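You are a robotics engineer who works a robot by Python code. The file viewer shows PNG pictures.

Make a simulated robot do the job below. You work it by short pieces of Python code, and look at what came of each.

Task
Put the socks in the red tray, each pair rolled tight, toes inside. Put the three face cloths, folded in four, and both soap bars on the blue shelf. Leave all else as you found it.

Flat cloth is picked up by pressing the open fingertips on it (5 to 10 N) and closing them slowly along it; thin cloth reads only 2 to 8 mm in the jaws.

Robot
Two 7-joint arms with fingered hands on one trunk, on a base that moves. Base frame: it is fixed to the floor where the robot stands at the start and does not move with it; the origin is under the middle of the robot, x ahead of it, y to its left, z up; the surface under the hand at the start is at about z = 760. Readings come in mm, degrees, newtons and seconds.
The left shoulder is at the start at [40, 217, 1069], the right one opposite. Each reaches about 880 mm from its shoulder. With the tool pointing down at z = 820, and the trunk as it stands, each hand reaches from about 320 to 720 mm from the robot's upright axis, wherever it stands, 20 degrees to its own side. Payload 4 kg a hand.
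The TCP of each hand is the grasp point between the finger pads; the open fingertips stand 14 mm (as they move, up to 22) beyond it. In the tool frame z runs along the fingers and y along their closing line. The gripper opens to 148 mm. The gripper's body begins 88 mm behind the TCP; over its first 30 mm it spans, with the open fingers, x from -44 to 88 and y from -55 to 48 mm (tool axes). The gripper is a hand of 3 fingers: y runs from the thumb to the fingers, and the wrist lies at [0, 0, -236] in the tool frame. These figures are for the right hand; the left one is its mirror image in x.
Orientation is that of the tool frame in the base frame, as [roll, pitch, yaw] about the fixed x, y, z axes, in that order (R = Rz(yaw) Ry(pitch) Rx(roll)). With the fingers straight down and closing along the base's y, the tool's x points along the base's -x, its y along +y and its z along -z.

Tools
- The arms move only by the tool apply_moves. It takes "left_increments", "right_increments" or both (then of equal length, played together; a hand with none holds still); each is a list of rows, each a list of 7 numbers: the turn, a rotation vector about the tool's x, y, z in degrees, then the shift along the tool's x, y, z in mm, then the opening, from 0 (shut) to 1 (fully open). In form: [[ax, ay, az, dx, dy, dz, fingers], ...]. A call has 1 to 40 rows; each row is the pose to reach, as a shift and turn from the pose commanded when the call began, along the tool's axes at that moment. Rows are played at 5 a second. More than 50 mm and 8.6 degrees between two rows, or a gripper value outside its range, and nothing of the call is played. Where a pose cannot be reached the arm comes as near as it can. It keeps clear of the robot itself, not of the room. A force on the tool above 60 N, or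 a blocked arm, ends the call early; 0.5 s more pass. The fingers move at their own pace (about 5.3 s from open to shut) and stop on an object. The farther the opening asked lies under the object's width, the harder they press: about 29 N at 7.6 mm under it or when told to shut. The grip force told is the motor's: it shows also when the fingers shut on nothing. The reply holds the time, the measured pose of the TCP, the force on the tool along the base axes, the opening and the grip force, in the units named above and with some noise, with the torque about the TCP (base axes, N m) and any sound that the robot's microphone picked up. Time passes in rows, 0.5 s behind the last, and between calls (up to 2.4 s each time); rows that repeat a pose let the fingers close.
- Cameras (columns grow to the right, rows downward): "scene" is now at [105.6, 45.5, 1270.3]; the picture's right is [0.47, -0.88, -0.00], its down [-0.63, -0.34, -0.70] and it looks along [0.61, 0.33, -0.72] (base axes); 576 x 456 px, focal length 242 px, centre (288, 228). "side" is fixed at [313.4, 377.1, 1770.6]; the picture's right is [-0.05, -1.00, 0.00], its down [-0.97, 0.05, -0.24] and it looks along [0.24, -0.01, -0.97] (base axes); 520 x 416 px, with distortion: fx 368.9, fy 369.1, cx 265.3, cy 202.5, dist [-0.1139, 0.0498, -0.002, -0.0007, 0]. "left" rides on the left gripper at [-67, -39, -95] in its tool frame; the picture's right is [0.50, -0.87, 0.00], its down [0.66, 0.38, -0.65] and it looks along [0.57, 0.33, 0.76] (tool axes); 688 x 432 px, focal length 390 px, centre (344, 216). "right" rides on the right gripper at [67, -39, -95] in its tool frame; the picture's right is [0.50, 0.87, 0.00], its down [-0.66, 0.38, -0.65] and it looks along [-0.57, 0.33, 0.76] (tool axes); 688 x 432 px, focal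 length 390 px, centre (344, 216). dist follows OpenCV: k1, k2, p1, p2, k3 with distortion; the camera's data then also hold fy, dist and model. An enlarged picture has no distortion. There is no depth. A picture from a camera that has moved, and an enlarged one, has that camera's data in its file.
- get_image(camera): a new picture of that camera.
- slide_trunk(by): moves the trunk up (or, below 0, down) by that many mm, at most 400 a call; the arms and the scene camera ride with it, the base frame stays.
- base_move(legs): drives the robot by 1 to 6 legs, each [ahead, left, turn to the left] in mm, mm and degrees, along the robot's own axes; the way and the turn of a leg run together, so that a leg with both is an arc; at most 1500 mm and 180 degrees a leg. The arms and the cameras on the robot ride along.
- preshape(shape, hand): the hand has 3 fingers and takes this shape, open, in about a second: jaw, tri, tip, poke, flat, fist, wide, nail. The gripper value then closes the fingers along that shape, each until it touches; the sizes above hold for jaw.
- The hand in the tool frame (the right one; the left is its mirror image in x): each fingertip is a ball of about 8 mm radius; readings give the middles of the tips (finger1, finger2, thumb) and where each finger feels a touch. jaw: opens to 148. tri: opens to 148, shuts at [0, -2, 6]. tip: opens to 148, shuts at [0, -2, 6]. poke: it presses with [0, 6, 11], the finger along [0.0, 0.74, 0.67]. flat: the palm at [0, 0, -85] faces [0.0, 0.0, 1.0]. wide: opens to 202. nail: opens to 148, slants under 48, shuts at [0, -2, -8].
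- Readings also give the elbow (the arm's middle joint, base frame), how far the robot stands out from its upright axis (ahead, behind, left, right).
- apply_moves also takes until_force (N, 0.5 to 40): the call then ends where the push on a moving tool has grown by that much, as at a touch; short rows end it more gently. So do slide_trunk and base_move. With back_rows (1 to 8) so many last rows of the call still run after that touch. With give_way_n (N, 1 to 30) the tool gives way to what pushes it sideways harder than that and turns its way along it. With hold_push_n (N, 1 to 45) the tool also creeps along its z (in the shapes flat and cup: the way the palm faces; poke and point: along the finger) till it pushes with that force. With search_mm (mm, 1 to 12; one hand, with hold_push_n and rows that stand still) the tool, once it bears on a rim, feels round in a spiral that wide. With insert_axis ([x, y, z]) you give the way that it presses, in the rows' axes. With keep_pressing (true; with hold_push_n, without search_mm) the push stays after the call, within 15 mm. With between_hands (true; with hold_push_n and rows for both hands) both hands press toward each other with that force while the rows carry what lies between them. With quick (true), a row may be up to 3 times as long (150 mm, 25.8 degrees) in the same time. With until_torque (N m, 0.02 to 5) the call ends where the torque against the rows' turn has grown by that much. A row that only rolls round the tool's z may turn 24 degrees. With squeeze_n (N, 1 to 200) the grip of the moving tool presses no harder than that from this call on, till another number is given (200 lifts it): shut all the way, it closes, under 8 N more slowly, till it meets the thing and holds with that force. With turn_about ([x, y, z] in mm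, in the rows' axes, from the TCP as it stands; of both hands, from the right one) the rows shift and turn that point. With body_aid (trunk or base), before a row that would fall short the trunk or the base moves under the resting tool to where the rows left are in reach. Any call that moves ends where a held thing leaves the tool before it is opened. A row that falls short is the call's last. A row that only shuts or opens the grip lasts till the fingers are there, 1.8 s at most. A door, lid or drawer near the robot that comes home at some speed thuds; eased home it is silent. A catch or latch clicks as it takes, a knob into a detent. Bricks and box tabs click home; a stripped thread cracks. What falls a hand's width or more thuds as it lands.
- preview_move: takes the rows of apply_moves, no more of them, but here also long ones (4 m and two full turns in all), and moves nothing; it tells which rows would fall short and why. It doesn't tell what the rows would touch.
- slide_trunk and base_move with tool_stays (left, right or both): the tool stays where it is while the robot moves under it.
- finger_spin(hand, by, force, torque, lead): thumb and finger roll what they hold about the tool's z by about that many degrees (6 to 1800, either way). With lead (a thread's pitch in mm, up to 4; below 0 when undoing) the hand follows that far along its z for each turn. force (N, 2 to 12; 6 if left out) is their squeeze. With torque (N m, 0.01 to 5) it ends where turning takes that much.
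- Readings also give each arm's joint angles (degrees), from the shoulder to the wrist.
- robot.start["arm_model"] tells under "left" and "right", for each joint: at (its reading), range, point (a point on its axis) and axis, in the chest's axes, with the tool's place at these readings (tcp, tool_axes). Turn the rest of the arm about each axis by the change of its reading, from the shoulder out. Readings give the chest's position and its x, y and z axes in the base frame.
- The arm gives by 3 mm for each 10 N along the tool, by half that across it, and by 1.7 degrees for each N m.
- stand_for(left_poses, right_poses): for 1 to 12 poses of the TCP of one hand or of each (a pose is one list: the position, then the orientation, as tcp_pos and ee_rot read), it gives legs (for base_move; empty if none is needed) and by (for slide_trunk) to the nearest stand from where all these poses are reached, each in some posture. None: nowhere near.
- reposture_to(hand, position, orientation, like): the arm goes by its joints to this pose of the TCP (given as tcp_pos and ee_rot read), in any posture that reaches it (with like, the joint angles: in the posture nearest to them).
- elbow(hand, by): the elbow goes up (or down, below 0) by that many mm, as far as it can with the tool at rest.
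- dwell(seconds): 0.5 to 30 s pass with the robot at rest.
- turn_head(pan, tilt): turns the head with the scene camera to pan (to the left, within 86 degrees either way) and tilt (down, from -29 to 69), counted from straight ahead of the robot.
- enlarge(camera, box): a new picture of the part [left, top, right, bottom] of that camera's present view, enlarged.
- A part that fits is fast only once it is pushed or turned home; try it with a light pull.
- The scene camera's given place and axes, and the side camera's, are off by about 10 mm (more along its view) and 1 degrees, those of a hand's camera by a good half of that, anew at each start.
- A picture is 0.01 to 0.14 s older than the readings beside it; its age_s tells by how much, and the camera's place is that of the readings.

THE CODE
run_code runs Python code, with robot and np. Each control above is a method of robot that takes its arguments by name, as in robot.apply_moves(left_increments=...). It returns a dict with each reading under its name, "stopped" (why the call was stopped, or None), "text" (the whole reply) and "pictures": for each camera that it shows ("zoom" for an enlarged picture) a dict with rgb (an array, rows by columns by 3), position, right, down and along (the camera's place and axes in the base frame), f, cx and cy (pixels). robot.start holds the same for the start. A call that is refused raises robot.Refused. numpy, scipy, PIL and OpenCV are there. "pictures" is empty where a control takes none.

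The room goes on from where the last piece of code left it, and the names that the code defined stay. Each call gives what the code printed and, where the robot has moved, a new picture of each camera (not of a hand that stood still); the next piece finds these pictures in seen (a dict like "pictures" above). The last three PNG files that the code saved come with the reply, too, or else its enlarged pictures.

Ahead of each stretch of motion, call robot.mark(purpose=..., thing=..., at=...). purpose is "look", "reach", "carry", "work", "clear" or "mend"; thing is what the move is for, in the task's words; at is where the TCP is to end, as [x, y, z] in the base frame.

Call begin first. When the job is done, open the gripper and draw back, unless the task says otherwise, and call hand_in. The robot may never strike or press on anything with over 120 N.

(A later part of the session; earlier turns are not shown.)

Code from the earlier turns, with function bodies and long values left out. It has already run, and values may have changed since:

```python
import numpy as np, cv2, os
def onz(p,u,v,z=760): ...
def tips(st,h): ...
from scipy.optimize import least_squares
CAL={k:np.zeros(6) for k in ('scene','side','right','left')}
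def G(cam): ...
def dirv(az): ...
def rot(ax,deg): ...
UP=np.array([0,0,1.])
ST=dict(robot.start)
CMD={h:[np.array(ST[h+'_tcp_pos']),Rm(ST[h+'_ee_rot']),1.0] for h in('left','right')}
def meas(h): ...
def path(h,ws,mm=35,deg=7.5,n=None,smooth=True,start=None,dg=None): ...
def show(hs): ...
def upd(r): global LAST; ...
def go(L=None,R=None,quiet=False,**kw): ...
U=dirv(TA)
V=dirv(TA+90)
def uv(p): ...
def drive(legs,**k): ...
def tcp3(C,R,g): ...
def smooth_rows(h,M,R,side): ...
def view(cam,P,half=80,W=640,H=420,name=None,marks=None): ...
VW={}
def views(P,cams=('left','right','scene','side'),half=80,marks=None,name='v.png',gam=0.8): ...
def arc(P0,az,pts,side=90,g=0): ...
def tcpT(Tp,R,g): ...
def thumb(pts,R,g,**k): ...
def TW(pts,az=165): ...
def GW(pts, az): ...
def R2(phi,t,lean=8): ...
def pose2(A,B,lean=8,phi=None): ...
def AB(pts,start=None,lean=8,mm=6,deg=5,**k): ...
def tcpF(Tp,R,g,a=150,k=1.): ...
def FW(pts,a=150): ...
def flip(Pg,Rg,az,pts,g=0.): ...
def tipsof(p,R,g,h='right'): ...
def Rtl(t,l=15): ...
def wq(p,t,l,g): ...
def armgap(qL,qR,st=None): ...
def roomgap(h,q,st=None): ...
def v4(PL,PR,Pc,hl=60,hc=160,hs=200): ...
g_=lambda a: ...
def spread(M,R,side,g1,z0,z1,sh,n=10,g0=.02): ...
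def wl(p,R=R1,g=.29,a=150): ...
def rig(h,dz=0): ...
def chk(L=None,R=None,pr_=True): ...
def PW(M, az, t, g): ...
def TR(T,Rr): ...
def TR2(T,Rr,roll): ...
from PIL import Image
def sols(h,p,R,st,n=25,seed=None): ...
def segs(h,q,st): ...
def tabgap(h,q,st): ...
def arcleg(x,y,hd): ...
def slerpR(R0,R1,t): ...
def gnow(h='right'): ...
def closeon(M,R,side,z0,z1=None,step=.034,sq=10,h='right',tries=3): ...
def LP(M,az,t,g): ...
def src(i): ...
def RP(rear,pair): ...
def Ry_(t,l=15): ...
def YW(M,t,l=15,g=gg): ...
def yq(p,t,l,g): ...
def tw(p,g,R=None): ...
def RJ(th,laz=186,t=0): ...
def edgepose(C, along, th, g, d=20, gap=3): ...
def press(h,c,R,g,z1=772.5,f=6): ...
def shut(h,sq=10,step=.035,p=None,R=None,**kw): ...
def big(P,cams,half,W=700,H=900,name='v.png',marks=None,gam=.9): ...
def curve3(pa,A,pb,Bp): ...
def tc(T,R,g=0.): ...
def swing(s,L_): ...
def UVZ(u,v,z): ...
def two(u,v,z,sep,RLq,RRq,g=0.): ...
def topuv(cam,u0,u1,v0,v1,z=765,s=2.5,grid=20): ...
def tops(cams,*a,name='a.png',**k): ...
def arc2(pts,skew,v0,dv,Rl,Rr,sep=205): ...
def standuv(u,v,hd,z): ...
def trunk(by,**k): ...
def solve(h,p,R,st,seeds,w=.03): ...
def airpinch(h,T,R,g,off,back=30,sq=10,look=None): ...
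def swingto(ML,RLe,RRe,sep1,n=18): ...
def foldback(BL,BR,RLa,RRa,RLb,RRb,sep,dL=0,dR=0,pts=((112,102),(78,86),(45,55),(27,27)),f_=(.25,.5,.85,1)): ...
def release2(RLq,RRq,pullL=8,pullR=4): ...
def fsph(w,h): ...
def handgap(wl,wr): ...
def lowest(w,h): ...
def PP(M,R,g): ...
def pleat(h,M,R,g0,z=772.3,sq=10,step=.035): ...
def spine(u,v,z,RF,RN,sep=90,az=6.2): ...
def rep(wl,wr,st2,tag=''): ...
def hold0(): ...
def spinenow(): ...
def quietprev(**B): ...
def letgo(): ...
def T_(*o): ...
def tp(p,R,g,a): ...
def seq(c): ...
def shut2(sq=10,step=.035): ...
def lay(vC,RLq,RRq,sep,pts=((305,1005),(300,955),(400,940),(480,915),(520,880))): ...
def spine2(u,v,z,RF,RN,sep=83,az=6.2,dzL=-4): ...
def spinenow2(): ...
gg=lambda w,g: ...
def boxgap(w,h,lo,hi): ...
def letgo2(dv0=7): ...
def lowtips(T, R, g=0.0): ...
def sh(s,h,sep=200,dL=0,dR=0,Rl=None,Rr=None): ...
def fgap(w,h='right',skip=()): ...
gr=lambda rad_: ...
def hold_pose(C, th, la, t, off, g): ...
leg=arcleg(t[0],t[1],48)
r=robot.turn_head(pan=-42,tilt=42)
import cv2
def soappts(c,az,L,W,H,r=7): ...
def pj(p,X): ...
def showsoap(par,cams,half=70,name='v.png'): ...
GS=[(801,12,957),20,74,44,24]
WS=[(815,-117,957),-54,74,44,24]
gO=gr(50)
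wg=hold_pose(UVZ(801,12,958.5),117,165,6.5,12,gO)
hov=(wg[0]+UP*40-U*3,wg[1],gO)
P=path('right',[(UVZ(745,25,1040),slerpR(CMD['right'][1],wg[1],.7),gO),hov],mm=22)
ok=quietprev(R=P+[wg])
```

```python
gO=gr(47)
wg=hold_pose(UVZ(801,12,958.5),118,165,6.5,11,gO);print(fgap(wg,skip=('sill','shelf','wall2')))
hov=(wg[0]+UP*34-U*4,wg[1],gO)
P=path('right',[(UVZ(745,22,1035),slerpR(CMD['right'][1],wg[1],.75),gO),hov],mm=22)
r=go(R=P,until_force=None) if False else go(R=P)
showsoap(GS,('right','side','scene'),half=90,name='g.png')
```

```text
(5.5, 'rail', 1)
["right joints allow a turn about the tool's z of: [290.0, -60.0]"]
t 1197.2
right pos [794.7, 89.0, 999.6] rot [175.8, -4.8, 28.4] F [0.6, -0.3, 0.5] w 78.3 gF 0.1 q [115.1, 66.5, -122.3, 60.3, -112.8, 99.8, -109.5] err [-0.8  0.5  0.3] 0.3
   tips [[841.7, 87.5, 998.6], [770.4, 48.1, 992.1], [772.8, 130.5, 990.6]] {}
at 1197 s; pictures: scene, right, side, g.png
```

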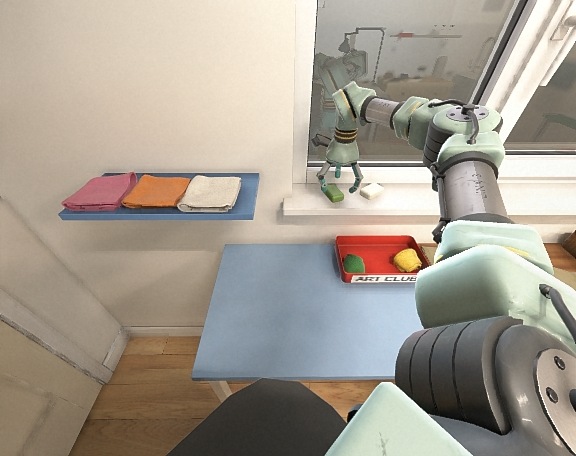

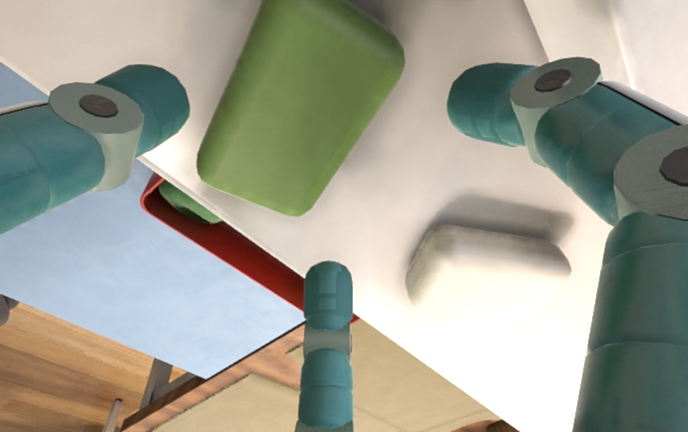

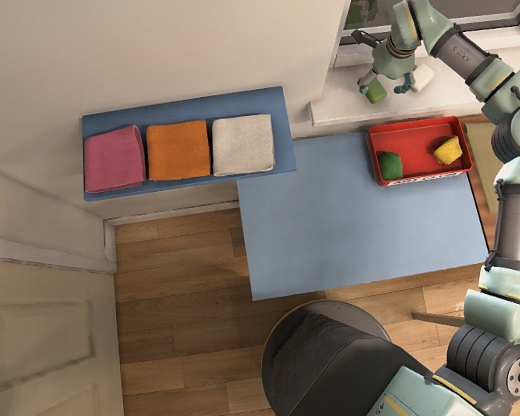

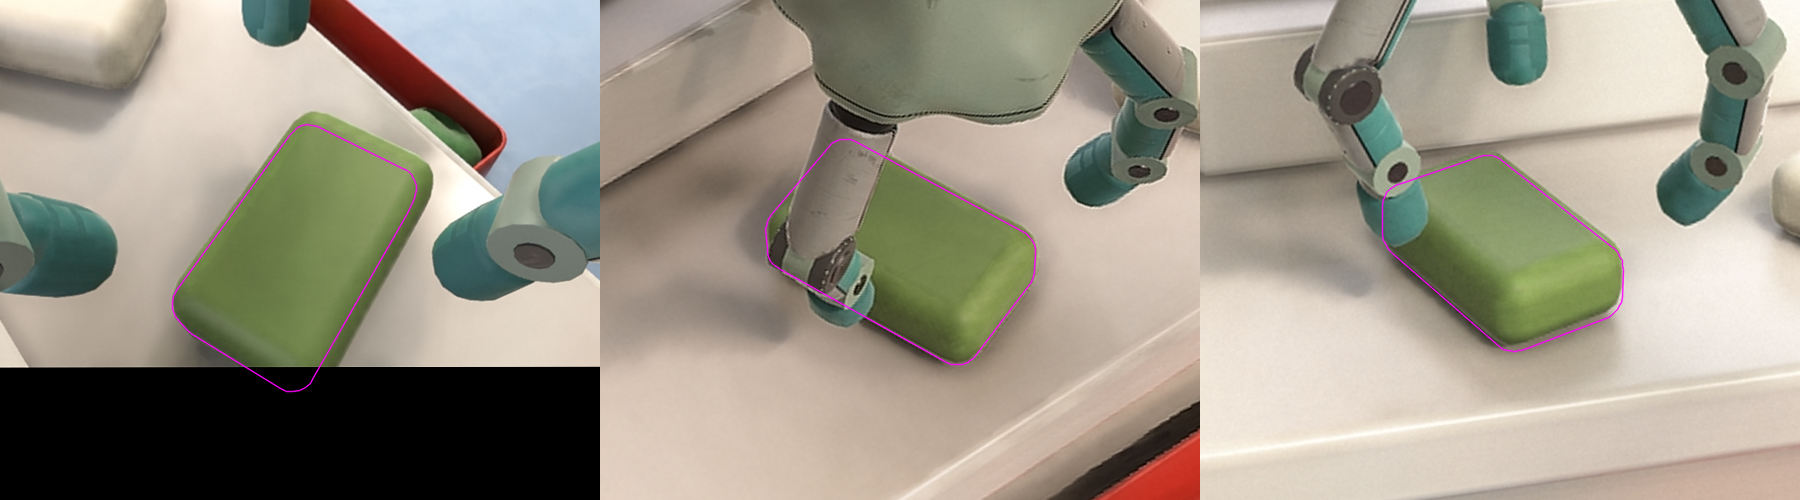

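```python
def greenmask(p):
    im=p['rgb'].astype(float);m=((im[...,1]>im[...,2]*1.25)&(im[...,1]>im[...,0]*1.03)&(im[...,0]>im[...,2]*1.1)).astype(np.uint8)
    m=cv2.morphologyEx(m,cv2.MORPH_OPEN,np.ones((3,3)));n,l,st_,_=cv2.connectedComponentsWithStats(m);return l==1+np.argmax(st_[1:,4])
pr_=G('right');m=greenmask(pr_)
cs=max(cv2.findContours(m.astype(np.uint8),cv2.RETR_EXTERNAL,cv2.CHAIN_APPROX_NONE)[0],key=len)[:,0].astype(float)
cs=cs[cs[:,1]>3][::4]
def res(x,W=None):
    par=[(x[0],x[1],x[2]),x[3],x[4],x[5],24]
    h=cv2.convexHull(pj(pr_,soappts(*par)).astype(np.float32))
    return np.array([cv2.pointPolygonTest(h,(float(a),float(b)),True) for a,b in cs])
for fix in('dims','z'):
    if fix=='dims': f=lambda y:res([y[0],y[1],y[2],y[3],74,44]);y0=[801,12,957,20]
    else: f=lambda y:res([y[0],y[1],957,y[2],y[3],y[4]]);y0=[801,12,20,74,44]
    o=least_squares(f,y0,diff_step=None,x_scale=1,method='trf',jac=lambda y:np.array([(f(np.array(y)+d*.3)-f(np.array(y)-d*.3))/.6 for d in np.eye(len(y))]).T)
    print(fix,o.x.round(1),np.std(o.fun).round(2))
print([ (pj(pr_,t[None]).round()) for t in tips(ST,'right')])
```

```text
dims [800.8  16.1 967.1  20.3] 1.09
z [797.7  12.6  20.6  79.3  48.3] 0.88
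[array([[471., 108.]]), array([[328., 281.]]), array([[166., 109.]])]
at 1197 s; pictures: none, as the robot has not moved
```

```python
ims=[]
for c in('side','scene'):
    p=view(c,UVZ(801,12,970),70,900,800);VW[c]=p;im=np.ascontiguousarray(p['rgb']).copy()
    for t in tips(ST,'right'):
        q=pj(p,t[None])[0];rr=8*p['f']/((t-np.array(p['position']))@np.array(p['along']));cv2.circle(im,(int(q[0]),int(q[1])),int(rr),(255,255,0),1,cv2.LINE_AA)
    for par,col in(([(801,12,957),20,74,44,24],(255,0,255)),([(800.8,16.1,967),20,74,44,24],(0,0,255))):
        h=cv2.convexHull(pj(p,soappts(*par)).astype(np.float32));cv2.polylines(im,[np.round(h).astype(np.int32)],True,col,1,cv2.LINE_AA)
    ims.append(im)
Image.fromarray(np.hstack(ims)).save('g.png')
```

```text
Traceback (most recent call last):
  File "code430", line 4, in <module>
    p=view(c,UVZ(801,12,970),70,900,800);VW[c]=p;im=np.ascontiguousarray(p['rgb']).copy()
  File "code31", line 3, in view
    p0=G(cam);P=np.array(P,float);d=P-p0['position'];D=np.linalg.norm(d);d/=D
  File "code9", line 6, in G
    def G(cam): return fix(robot.get_image(camera=cam)['pictures'][cam],cam)
                       ~~~^^^^^^^^^^^^^^^^^^^^^^^^^^^^^^^^^^^^^^^^^^^^^^^^^^
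TypeError: 'str' object is not callable
at 1197 s; pictures: none, as the robot has not moved
```

```python
import linecache,re
keys=sorted([k for k in linecache.cache if re.fullmatch(r'code\d+',k)],key=lambda k:int(k[4:]))
print(len(keys))
defs={}
for k in keys:
    src=''.join(linecache.cache[k][2])
    for mm_ in re.finditer(r'^def (\w+)\(',src,re.M): defs.setdefault(mm_.group(1),[]).append(k)
print(defs.get('fix'))
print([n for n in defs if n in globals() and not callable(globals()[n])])
import ast
k=defs['fix'][-1];src=''.join(linecache.cache[k][2]);node=[n for n in ast.parse(src).body if isinstance(n,ast.FunctionDef) and n.name=='fix'][-1]
print(ast.get_source_segment(src,node))
```

```text
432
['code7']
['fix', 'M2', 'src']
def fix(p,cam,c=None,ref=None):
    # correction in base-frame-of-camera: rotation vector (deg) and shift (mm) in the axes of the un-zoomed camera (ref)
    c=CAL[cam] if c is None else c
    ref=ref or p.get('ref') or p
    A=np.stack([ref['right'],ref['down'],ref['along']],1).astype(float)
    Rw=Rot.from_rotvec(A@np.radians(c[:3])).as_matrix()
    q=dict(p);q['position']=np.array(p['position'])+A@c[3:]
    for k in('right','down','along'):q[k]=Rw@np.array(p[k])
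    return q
at 1197 s; pictures: none, as the robot has not moved
```

```python
exec(ast.get_source_segment(src,node),globals())
ims=[]
for cam_ in('side','scene'):
    p_=view(cam_,UVZ(801,12,970),70,900,800);VW[cam_]=p_;im=np.ascontiguousarray(p_['rgb']).copy()
    for t_ in tips(ST,'right'):
        q_=pj(p_,t_[None])[0];rr=8*p_['f']/((t_-np.array(p_['position']))@np.array(p_['along']));cv2.circle(im,(int(q_[0]),int(q_[1])),int(rr),(255,255,0),1,cv2.LINE_AA)
    for par,col in(([(801,12,957),20,74,44,24],(255,0,255)),([(800.8,16.1,967),20,74,44,24],(0,0,255))):
        hl=cv2.convexHull(pj(p_,soappts(*par)).astype(np.float32));cv2.polylines(im,[np.round(hl).astype(np.int32)],True,col,1,cv2.LINE_AA)
    ims.append(im)
Image.fromarray(np.hstack(ims)).save('g.png');print(CAL)
```

```text
{'scene': array([  0.35159804,   0.57465739,   0.28232443,  -0.24531215,
       -15.66362666,  11.27381475]), 'side': array([ 0.06531083, -0.56761116, -0.18177773, -2.24972654,  0.64367386,
       -5.37449801]), 'right': array([-0.0894605 ,  0.02160314, -0.07036544,  5.67753026,  4.09980636,
        7.24154798]), 'left': array([-0.08338906,  0.03985171,  0.17335005, -1.52263023,  0.95015772,
        0.70295619])}
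at 1197 s; pictures: g.png
```

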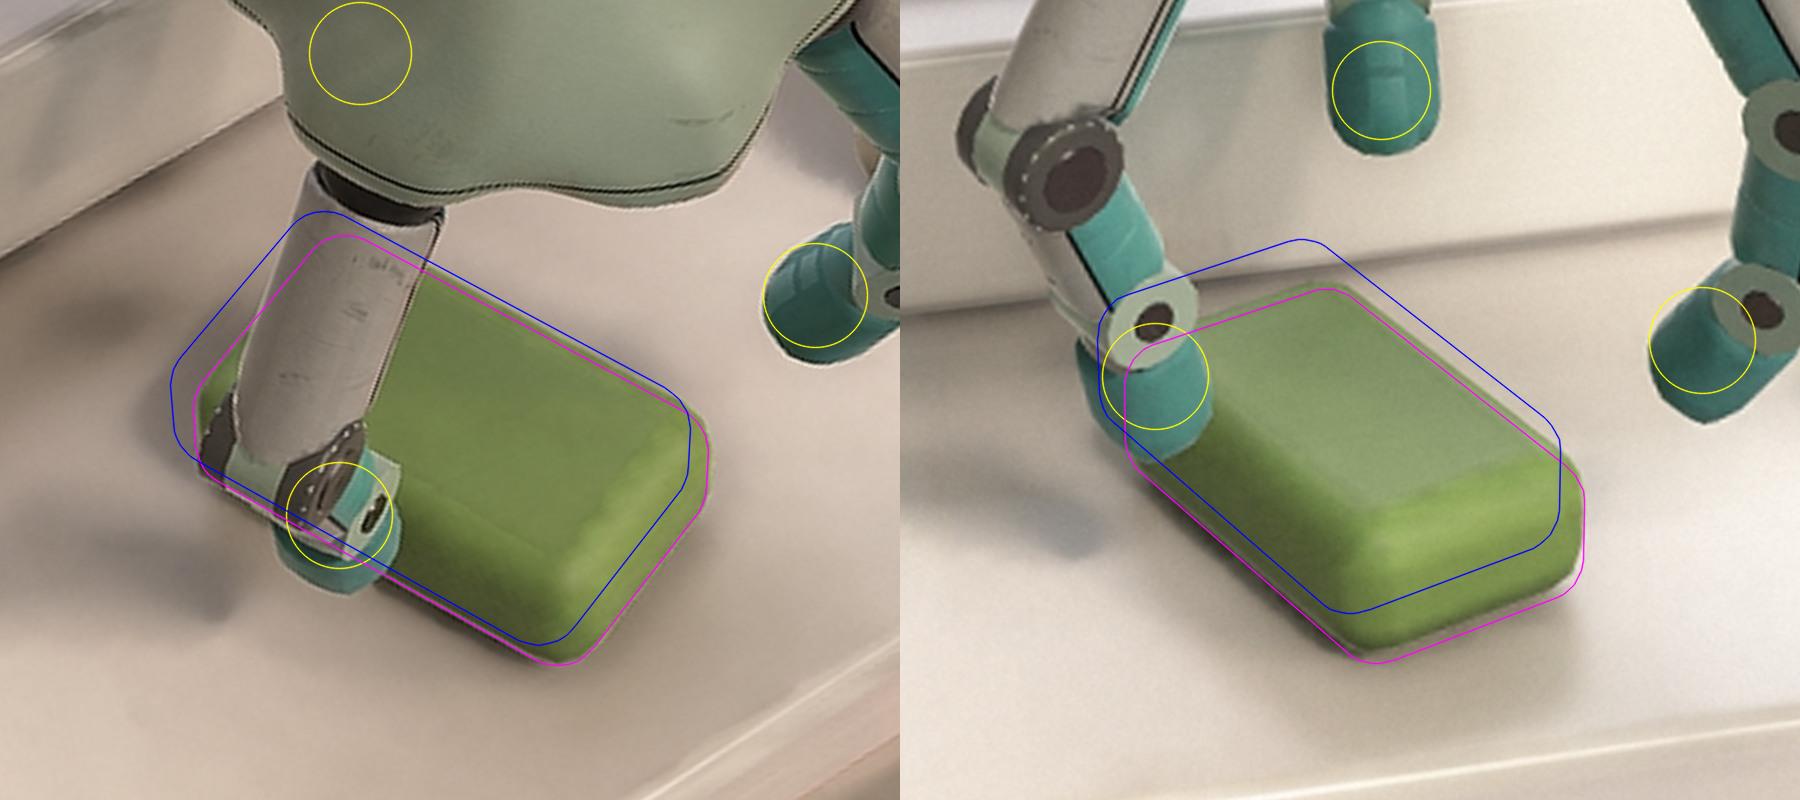

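```python
wg=hold_pose(UVZ(799.5,13.5,961),118,165,6.5,11,gO)
P=path('right',[(wg[0]+UP*18,wg[1],gO),wg],mm=8,smooth=False)
r=go(R=P,until_force=4)
if not r['stopped']:
    p1=hold_pose(UVZ(799.5,13.5,961),118,165,6.5,10,gO)[0]
    P=[[p1,wg[1],g_] for g_ in(gO-.035,gO-.07,gO-.105,gO-.14,gO-.175,gO-.21,.25,.2,.2,.2)]
    r=go(R=P,squeeze_n=10)
views(UVZ(800,13,960),cams=('right','scene','side'),half=80)
```

```text
['right_touch: [-, -, [-4.8, -52.1, 14.0]]', "right joints allow a turn about the tool's z of: [280.0, -60.0]"]
t 1198.9
right pos [797.2, 90.8, 968.4] rot [175.9, -4.8, 28.3] F [-0.4, -0.2, 1.2] w 78.3 gF 0.1 q [109.9, 66.5, -120.7, 59.7, -110.6, 95.0, -107.4] err [-0.6  0.6  0.6] 0.4
   tips [[844.2, 89.2, 967.4], [772.9, 49.9, 960.9], [775.3, 132.4, 959.5]] {'right_touch': [None, None, [-4.8, -52.1, 14.0]]}
['left_mean force: [-0.73, 0.42, 0.92]', 'right_mean force: [0.03, -0.01, 0.5]', 'right_touch: [[23.2, 11.4, 3.9], [-22.2, 11.6, 4.0], [-0.7, -34.0, 6.0]]', "right joints allow a turn about the tool's z of: [280.0, -60.0]"]
t 1201.2
right pos [796.5, 92.0, 967.9] rot [175.9, -4.8, 28.4] F [0.2, -0.1, 0.4] w 56.3 gF 10.1 q [109.9, 66.5, -120.6, 60.0, -110.6, 94.9, -107.1] err [-0.9  0.9  0.2] 0.4
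   tips [[825.1, 86.1, 966.9], [785.7, 65.7, 964.4], [778.3, 126.8, 959.1]] {'right_touch': [[23.2, 11.4, 3.9], [-22.2, 11.6, 4.0], [-0.7, -34.0, 6.0]]}
at 1201 s; pictures: scene, right, side, v.png
```

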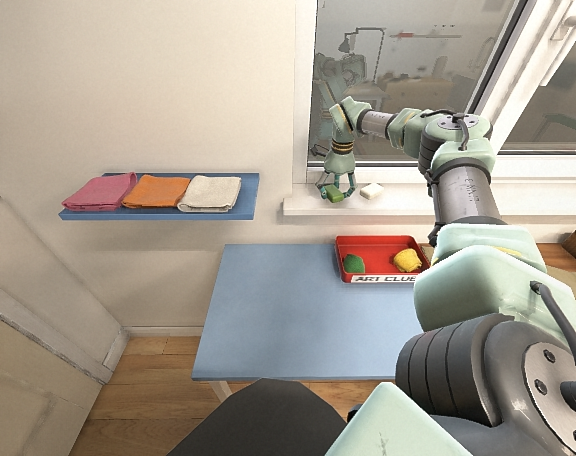

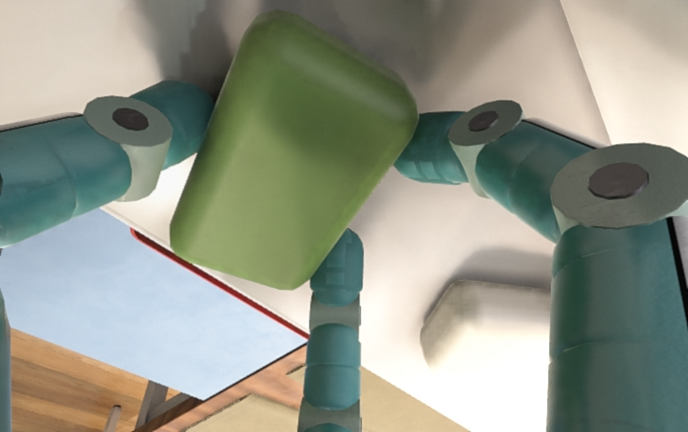

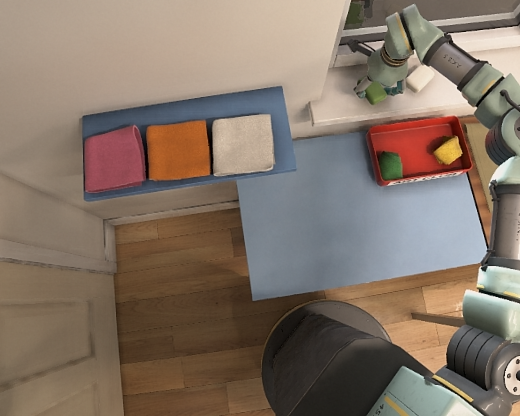

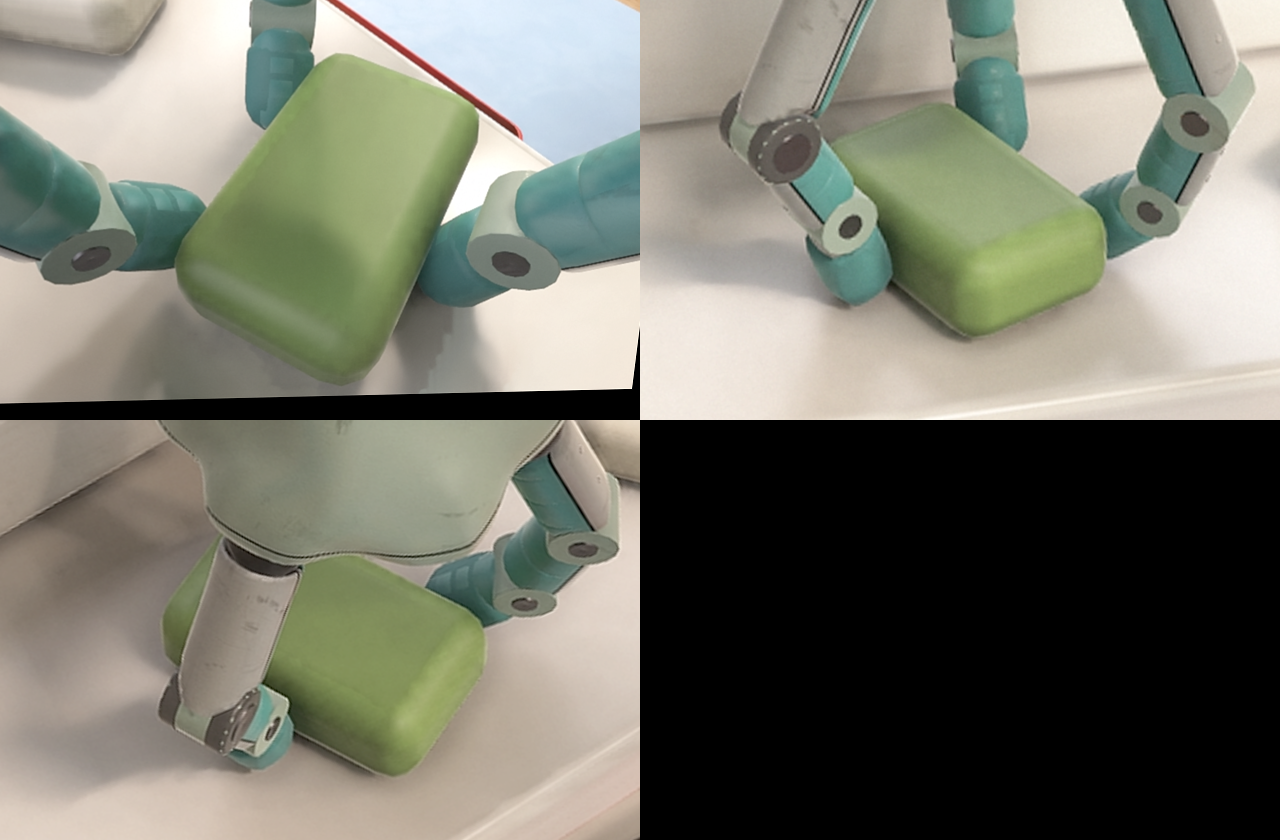

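```python
pr_=G('right');m_=greenmask(pr_)
cs=max(cv2.findContours(m_.astype(np.uint8),cv2.RETR_EXTERNAL,cv2.CHAIN_APPROX_NONE)[0],key=len)[:,0].astype(float)[::4]
def sres(x):
    hl=cv2.convexHull(pj(pr_,soappts((x[0],x[1],x[2]),x[3],x[4],45.5,24)).astype(np.float32))
    return np.array([cv2.pointPolygonTest(hl,(float(a),float(b)),True) for a,b in cs])
o_=least_squares(sres,[800,14,963,20,76],jac=lambda y:np.array([(sres(np.array(y)+d*.3)-sres(np.array(y)-d*.3))/.6 for d in np.eye(len(y))]).T,loss='soft_l1')
print(o_.x.round(1),np.std(o_.fun).round(2))
pP,RP=meas('right');Cs=UVZ(o_.x[0],o_.x[1],963);cT=RP.T@(Cs-pP);print('soap in tool',cT.round(1));azs=o_.x[3]
def carry(C,az,roll=0.,g=.2):
    R=rot(np.cross(UP,dirv(186.2)),roll)@rot(UP,az-azs)@RP;return (np.array(C,float)-R@cT,R,g)
ws=[carry(Cs+UP*22-U*3,azs),carry(UVZ(765,25,1030),azs+10,3),carry(UVZ(725,120,1095),60,7),carry(UVZ(735,225,1095),88,10),carry(UVZ(747,270,1078),90,10)]
P=path('right',ws,mm=22,deg=7);fin=carry(UVZ(749,272,1056),90,10)
print(len(P),quietprev(R=P+[fin]),chk(R=P+[fin]))
print([fgap(gg(w,.33),skip=('sill','wall2'))[:2] for w in P+[fin]])
```

```text
[797.4  17.4 966.8  22.1  73.9] 1.45
soap in tool [  0.1 -13.    4. ]
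arms (603, 'palm', 'cam', 16) room (1, 'cam', 'wall', 'right', 4) qL [  76.   72.  -49.  124. -106.  106.   35.] qR [ 113.   43. -116.   65. -109.   93. -147.]
17 ok (603, 1)
[(15.7, 'stile'), (30.4, 'stile'), (26.1, 'wall'), (12.6, 'wall'), (3.1, 'wall'), (8.5, 'wall'), (22.3, 'wall'), (20.2, 'wall'), (3.6, 'wall'), (5.2, 'wall'), (8.3, 'wall'), (10.3, 'wall'), (11.9, 'wall'), (12.8, 'wall'), (11.8, 'wall'), (8.4, 'wall'), (2.8, 'wall'), (0.8, 'wall')]
at 1201 s; pictures: scene, side
```

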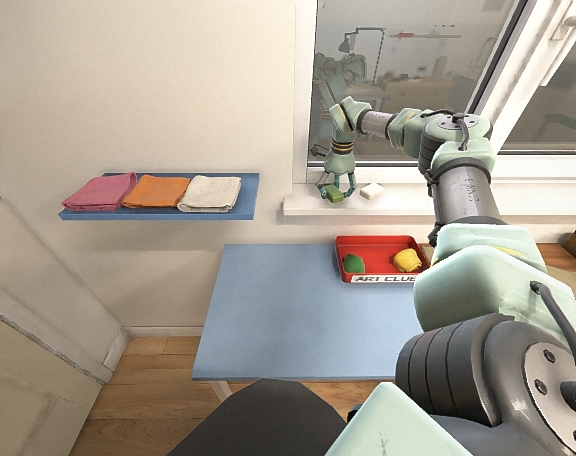

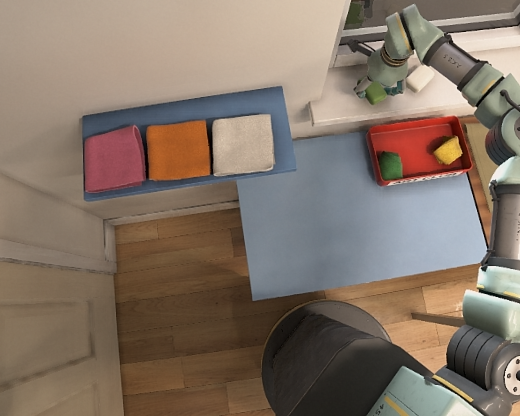

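```python
cT=np.array([0,-11.5,6.5])
ws=[carry(pP+RP@cT+UP*22-U*4,azs),carry(UVZ(760,12,1025),azs+8,3),carry(UVZ(695,70,1080),50,7),carry(UVZ(700,170,1100),78,11),carry(UVZ(728,245,1098),90,12),carry(UVZ(742,269,1084),90,12)]
P=path('right',ws,mm=24,deg=7);fin=carry(UVZ(747,272,1056),90,12)
ok=quietprev(R=P+[fin]);g1,g2=chk(R=P);print(len(P),ok)
gs_=[fgap(gg(w,.33),skip=('sill','wall2')) for w in P+[fin]];print(gs_)
if ok=='ok' and min(gs_[:-1])[0]>7:
    robot.mark(purpose='carry',thing='green soap bar',at=[float(x) for x in fin[0]])
    r=go(R=P)
    views(UVZ(748,275,1050),cams=('right','scene','side'),half=90)
```

```text
arms (594, 'palm', 'cam', 15) room (16, 'cam', 'stile', 'right', 0) qL [  76.   72.  -49.  124. -106.  106.   35.] qR [ 117.   44. -116.   69. -111.   95. -145.]
17 ok
[(18.0, 'stile', 16), (36.3, 'stile', 16), (34.1, 'wall', 16), (27.0, 'wall', 16), (29.0, 'wall', 16), (41.2, 'wall', 16), (58.2, 'wall', 16), (51.8, 'wall', 3), (41.7, 'wall', 3), (40.7, 'wall', 3), (42.4, 'wall', 3), (42.6, 'wall', 1), (40.2, 'wall', 1), (35.6, 'wall', 1), (29.6, 'wall', 1), (21.0, 'wall', 6), (10.6, 'wall', 6), (4.2, 'shelf', 10)]
['right_touch: [[22.6, 11.2, 4.4], [-23.0, 11.1, 4.0], [-0.4, -34.6, 5.6]]', "right joints allow a turn about the tool's z of: [340.0, -30.0]"]
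t 1205.9
right pos [717.1, 349.6, 1093.7] rot [163.8, -5.0, 97.3] F [-0.1, 0.0, -0.9] w 55.4 gF 10.2 q [118.1, 44.7, -116.7, 70.5, -110.4, 94.7, -144.4] err [-0.8  1.6  0.3] 0.3
   tips [[730.0, 374.3, 1096.3], [737.1, 329.1, 1090.9], [679.4, 347.3, 1075.8]] {'right_touch': [[22.6, 11.2, 4.4], [-23.0, 11.1, 4.0], [-0.4, -34.6, 5.6]]}
at 1206 s; pictures: scene, right, side, v.png
```

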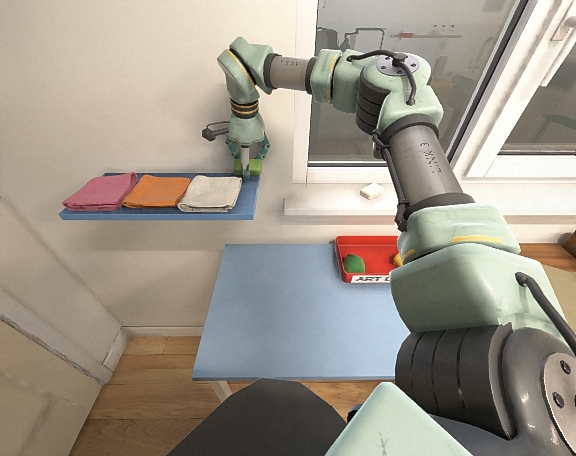

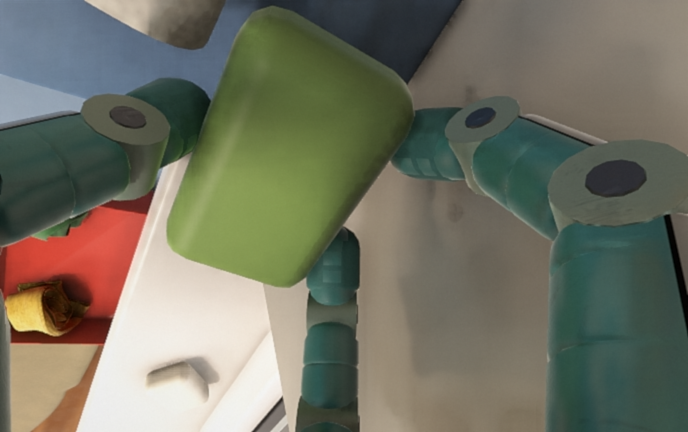

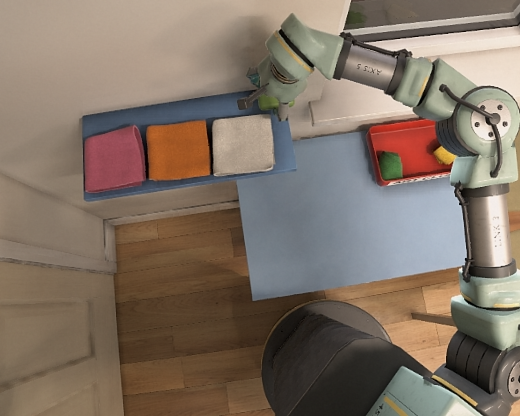

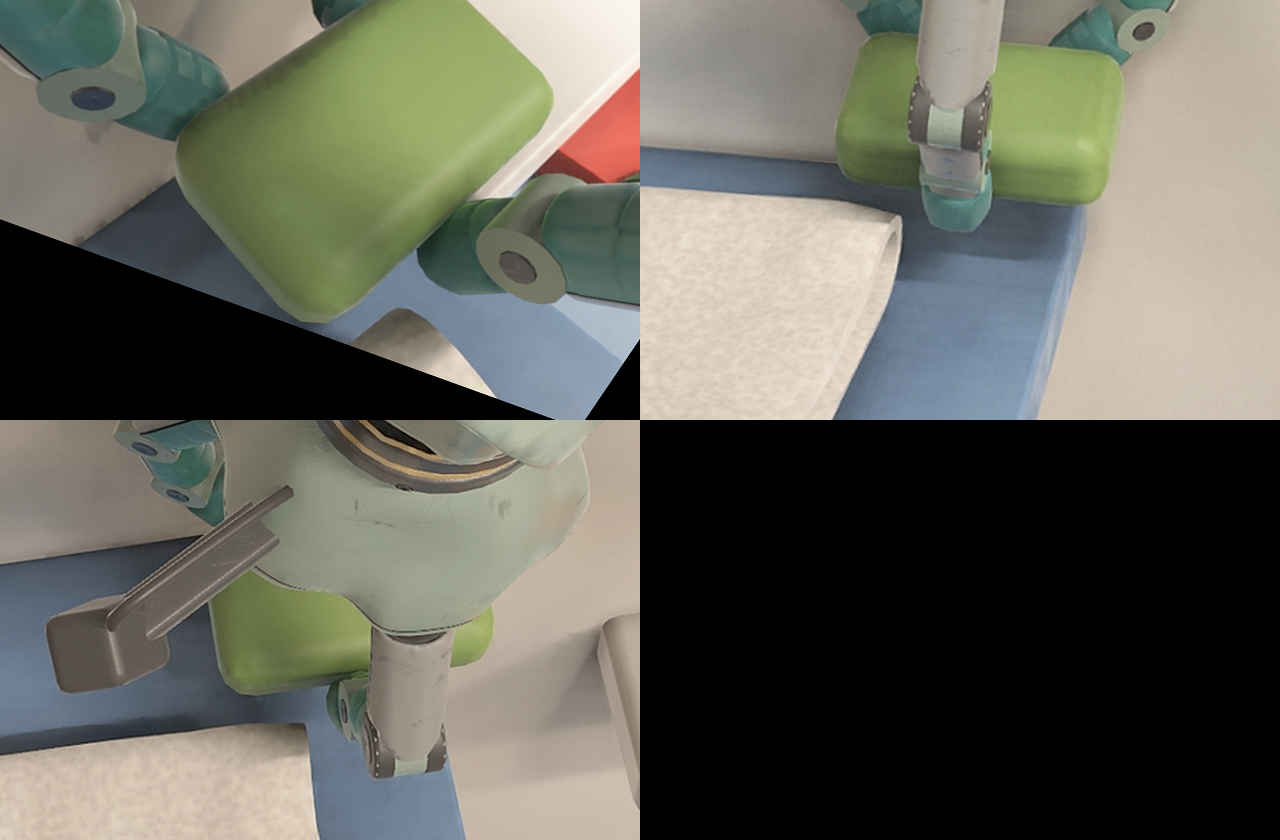

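```python
r_,s_,d_=VW['right'],VW['scene'],VW['side']
print(T_((r_,405,311),(s_,259,218)),T_((r_,405,311),(d_,305,306)))
for z in(1036,1042):
    print(z,'back',[uv(onz(r_,*p,z)).round(1)[:2] for p in((80,243),(172,183))],'end',[uv(onz(r_,*p,z)).round(1)[:2] for p in((552,301),(636,361))])
print([uv(t).round(1) for t in tips(ST,'right')])
```

```text
(array([ 674.8,  360.3, 1067.6]), array([ 709.8,  285.3, 1067.6]), [0.6, 0.6]) (array([ 674.6,  360.8, 1068. ]), array([ 709.6,  285.8, 1068. ]), [0.1, 0.1])
1036 back [array([795.2, 329.9]), array([793.7, 297.2])] end [array([686.8, 242.2]), array([661.6, 240.1])]
1042 back [array([791. , 329.6]), array([789.5, 298.4])] end [array([687.2, 245.7]), array([663. , 243.6])]
[array([ 766.2,  293.3, 1096.3]), array([ 768.3,  247.6, 1090.9]), array([ 713. ,  271.9, 1075.8])]
at 1206 s; pictures: none, as the robot has not moved
```

```python
P=path('right',[carry(UVZ(746,269.5,1072),90,12),carry(UVZ(746,269.5,1051),90,12)],mm=5,smooth=False)
r=go(R=P,until_force=3);CMD['right'][2]=.2
print([uv(t).round(1) for t in tips(ST,'right')])
views(UVZ(748,275,1050),cams=('right','scene','side'),half=90)
```

```text
['right_touch: [[23.1, 11.0, 3.5], [-23.3, 10.3, 3.8], [-0.1, -36.2, 5.4]]', "right joints allow a turn about the tool's z of: [340.0, -30.0]", "stopped in row 7 (right hand): the force on the tool changed by as much as was asked; the commanded pose now lies on the row's line, as far along as the tool got"]
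STOPPED stopped in row 7 (right hand): the force on the tool changed by as much as was asked; the commanded pose now lies on the row's line, as far along as the tool got off: []
t 1208.0
right pos [721.6, 350.2, 1066.7] rot [163.9, -4.9, 97.3] F [0.9, 0.4, -0.9] w 55.4 gF 10.5 q [115.2, 45.3, -116.2, 71.0, -110.7, 91.7, -142.6] err [ 0.2  0.1 -0.3] 0.0
   tips [[734.5, 374.9, 1069.2], [741.6, 329.7, 1063.9], [684.7, 346.2, 1050.0]] {'right_touch': [[23.1, 11.0, 3.5], [-23.3, 10.3, 3.8], [-0.1, -36.2, 5.4]]}
[array([ 770.7,  293.4, 1069.2]), array([ 772.8,  247.7, 1063.9]), array([ 718.1,  270.2, 1050. ])]
at 1208 s; pictures: scene, right, side, v.png
```

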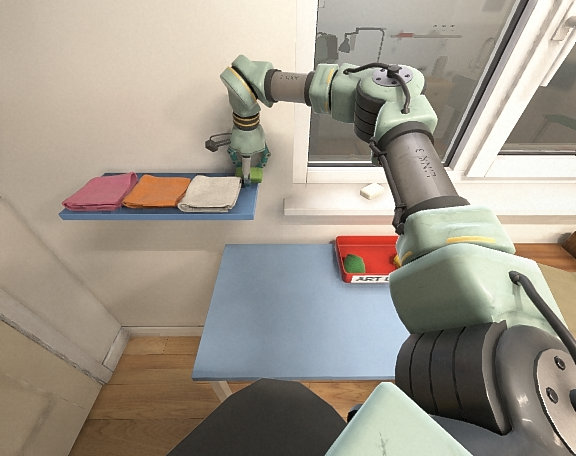

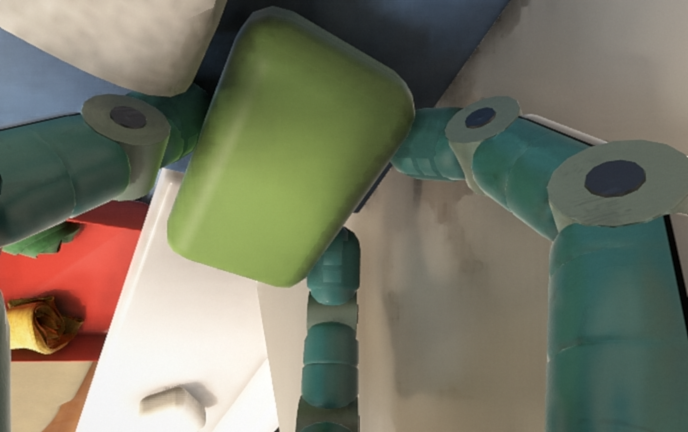

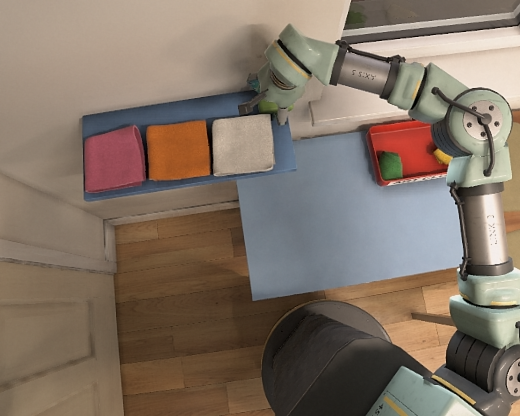

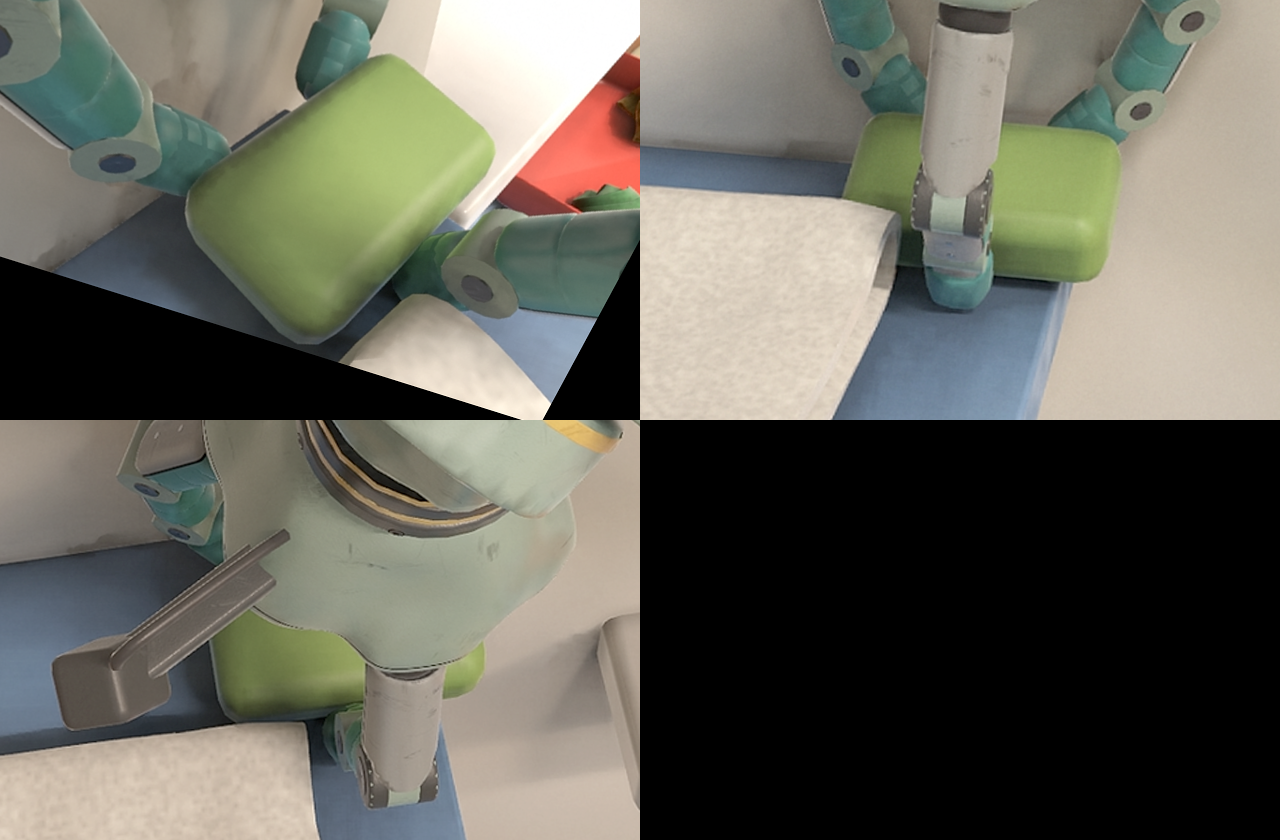

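```python
p0,R0_=CMD['right'][0].copy(),CMD['right'][1].copy()
P=[[p0-U*1,R0_,.39],[p0-U*2,R0_,.42],[p0-U*3,R0_,.45],[p0-U*3.5,R0_,.48],[p0-U*3.5,R0_,.48]]
P+=path('right',[(p0-U*5+UP*20-V*1,R0_,.48),(p0-U*22+UP*42-V*12,R0_,.5)],mm=10,start=P[-1])
robot.mark(purpose='clear',thing='green soap bar',at=[float(x) for x in P[-1][0]])
r=go(R=P)
views(UVZ(748,275,1050),cams=('right','scene','side'),half=90)
```

```text
["right joints allow a turn about the tool's z of: [340.0, -30.0]"]
t 1211.1
right pos [700.2, 335.6, 1108.7] rot [163.7, -5.0, 97.3] F [0.7, 0.3, -0.8] w 73.7 gF 0.0 q [121.6, 47.1, -117.2, 76.4, -111.4, 96.9, -142.4] err [-0.6 -0.2 -0.3] 0.2
   tips [[717.5, 376.5, 1112.0], [727.4, 299.8, 1105.9], [658.9, 332.1, 1090.3]] {}
at 1211 s; pictures: scene, right, side, v.png
```

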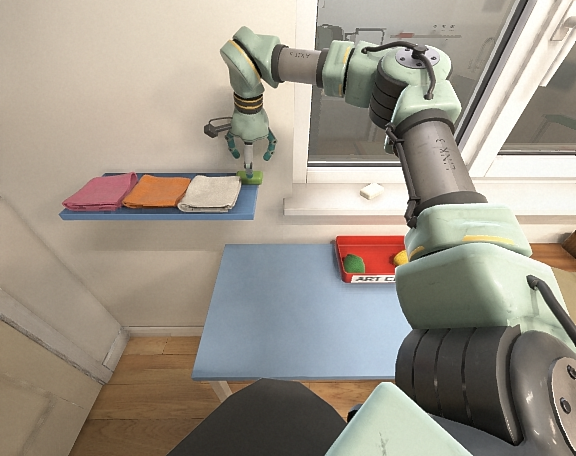

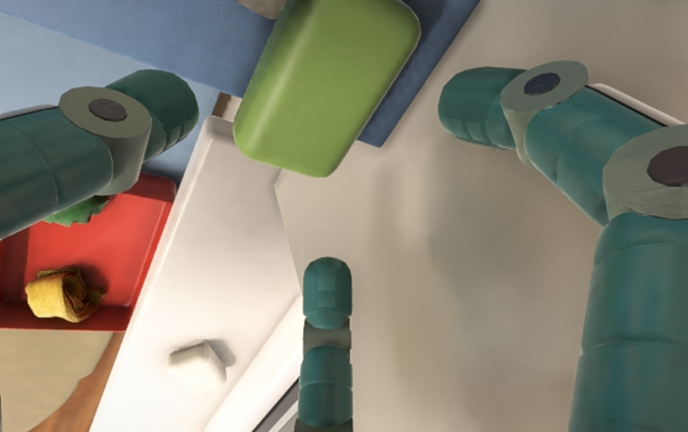

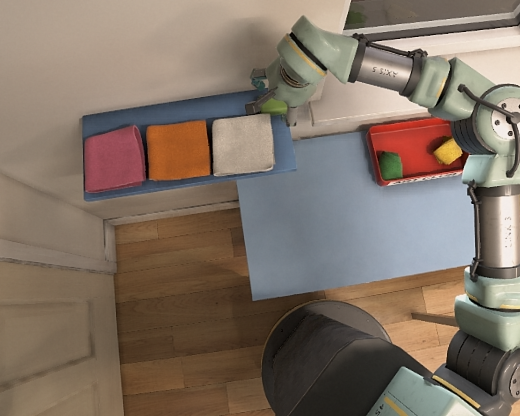

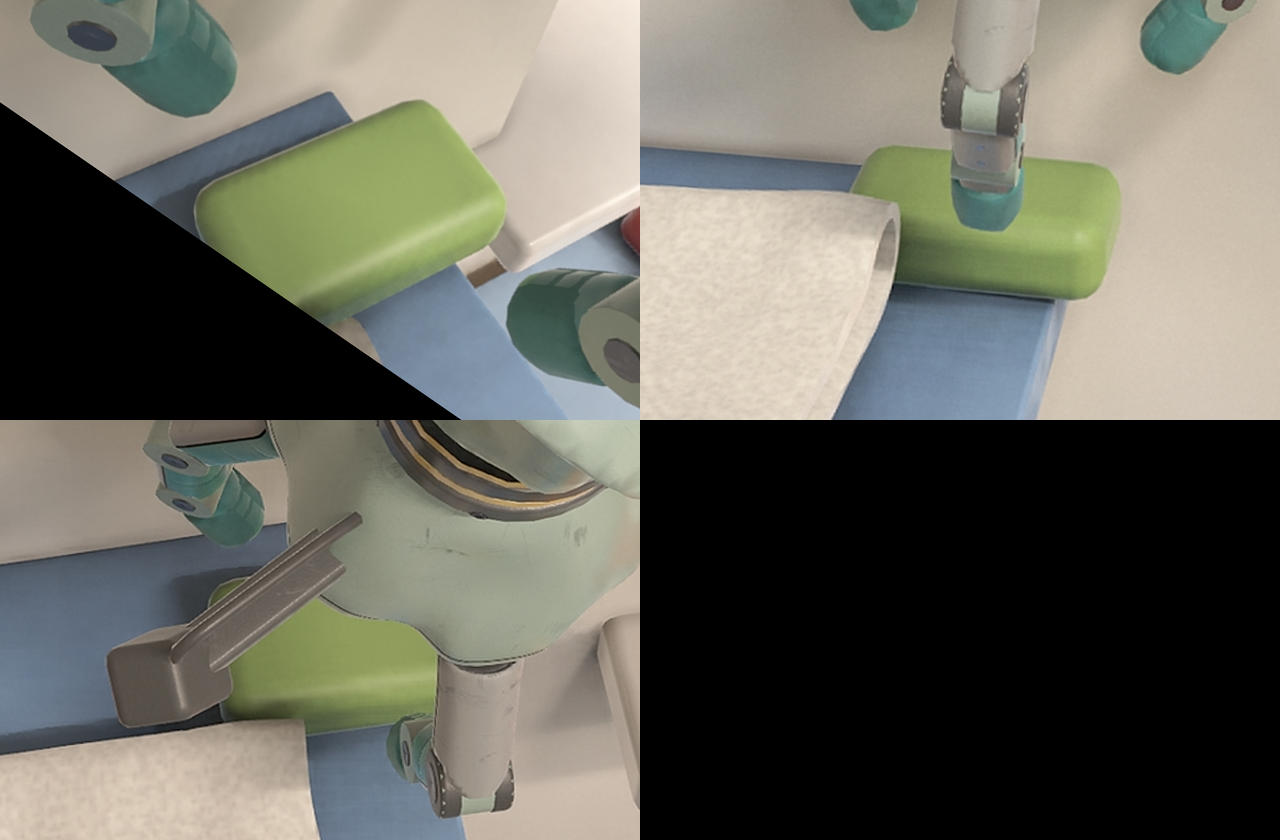

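```python
Rw=RJ(162.2)
def wpick(C,az,offx=6,offy=11,z=962.5):
    s_az=az+90+6.2;T=UVZ(C[0],C[1],z)-dirv(s_az)*offy+dirv(s_az+90)*offx
    return (T+UP*6,RJ(s_az+120),gO)
ww=wpick((813.5,-115.5),-54);print(fgap(ww,skip=('sill','shelf','wall2')),[uv(t).round(1) for t in tipsof(*ww)])
hov=(ww[0]+UP*34-U*3,ww[1],gO)
P=path('right',[(UVZ(700,140,1105),slerpR(CMD['right'][1],ww[1],.3),gO),(UVZ(745,-50,1050),slerpR(CMD['right'][1],ww[1],.8),gO),hov],mm=30)
ok=quietprev(R=P+[ww]);print(ok,len(P));g1,g2=chk(R=P+[ww]);fg=min(fgap(w,skip=('wall2',)) for w in P);print(fg)
if ok=='ok' and g2>10 and fg[0]>8:
    robot.mark(purpose='reach',thing='white soap bar',at=[float(x) for x in ww[0]])
    r=go(R=P)
    showsoap([(813.5,-115.5,964),-54,75,45.5,25],('right','side','scene'),half=90,name='g.png')
    tops(('side',),690,810,220,420,z=1055,s=4,grid=10,name='a.png')
```

```text
(18.5, 'rail', 3) [array([839.1, -89.5, 962.5]), array([ 806. , -163.9,  962.5]), array([758.1, -98. , 962.5])]
right hand would fall short: row 14, 15 (row 14: joint 3, 7 at its end (1 is at the shoulder); short by 29.0 mm and 2.0 degrees; another posture of th 14
arms (594, 'palm', 'cam', 0) room (45, 'palm', 'wall', 'right', 0) qL [  76.   72.  -49.  124. -106.  106.   35.] qR [ 121.   69. -146.   46.  -93.   92. -171.]
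(25.7, 'rail', 1)
at 1211 s; pictures: scene, side
```

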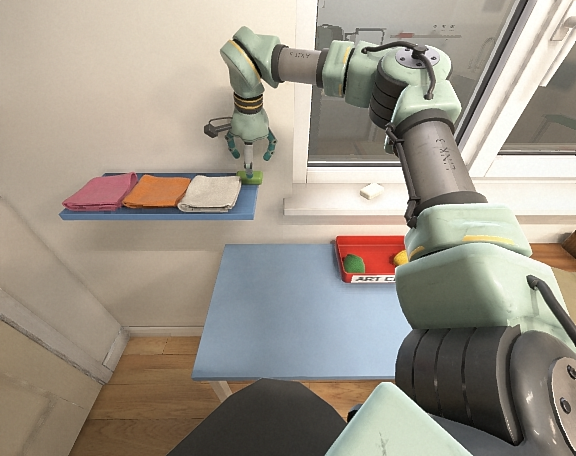

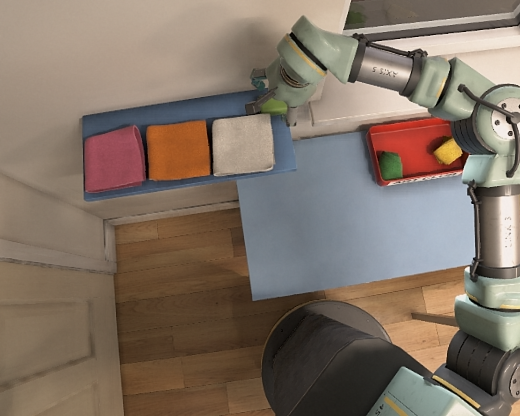

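```python
def wpick(C,az,offx=6,offy=11,z=964):
    s_az=az+90+6.2;T=UVZ(C[0],C[1],z)-dirv(s_az)*offy+dirv(s_az+90)*offx;R=RJ(s_az,152,8)
    return (T-R[:,2]*6,R,gO)
ww=wpick((813.5,-115.5),-54,z=966);print(fgap(ww,skip=('sill','shelf','wall2')),[uv(t).round(1) for t in tipsof(*ww)])
hov=(ww[0]+UP*34-U*4,ww[1],gO)
P=path('right',[(UVZ(680,150,1110),slerpR(CMD['right'][1],ww[1],.3),gO),(UVZ(725,-50,1060),slerpR(CMD['right'][1],ww[1],.78),gO),hov],mm=30,deg=8.3)
ok=quietprev(R=P+[ww]);print(ok,len(P));g1,g2=chk(R=P+[ww]);fg=min(fgap(w,skip=('wall2',)) for w in P);print(fg)
```

```text
(9.2, 'window', 16) [array([ 805.7, -163.7,  970.2]), array([758.5, -98.2, 959.6]), array([839. , -89.4, 968.2])]
ok 18
arms (591, 'palm', 'cam', 0) room (7, 'cam', 'window', 'right', 18) qL [  76.   72.  -49.  124. -106.  106.   35.] qR [ 112.   76. -119.   56. -118.   99.  -45.]
(13.2, 'window', 16)
at 1211 s; pictures: scene, side
```

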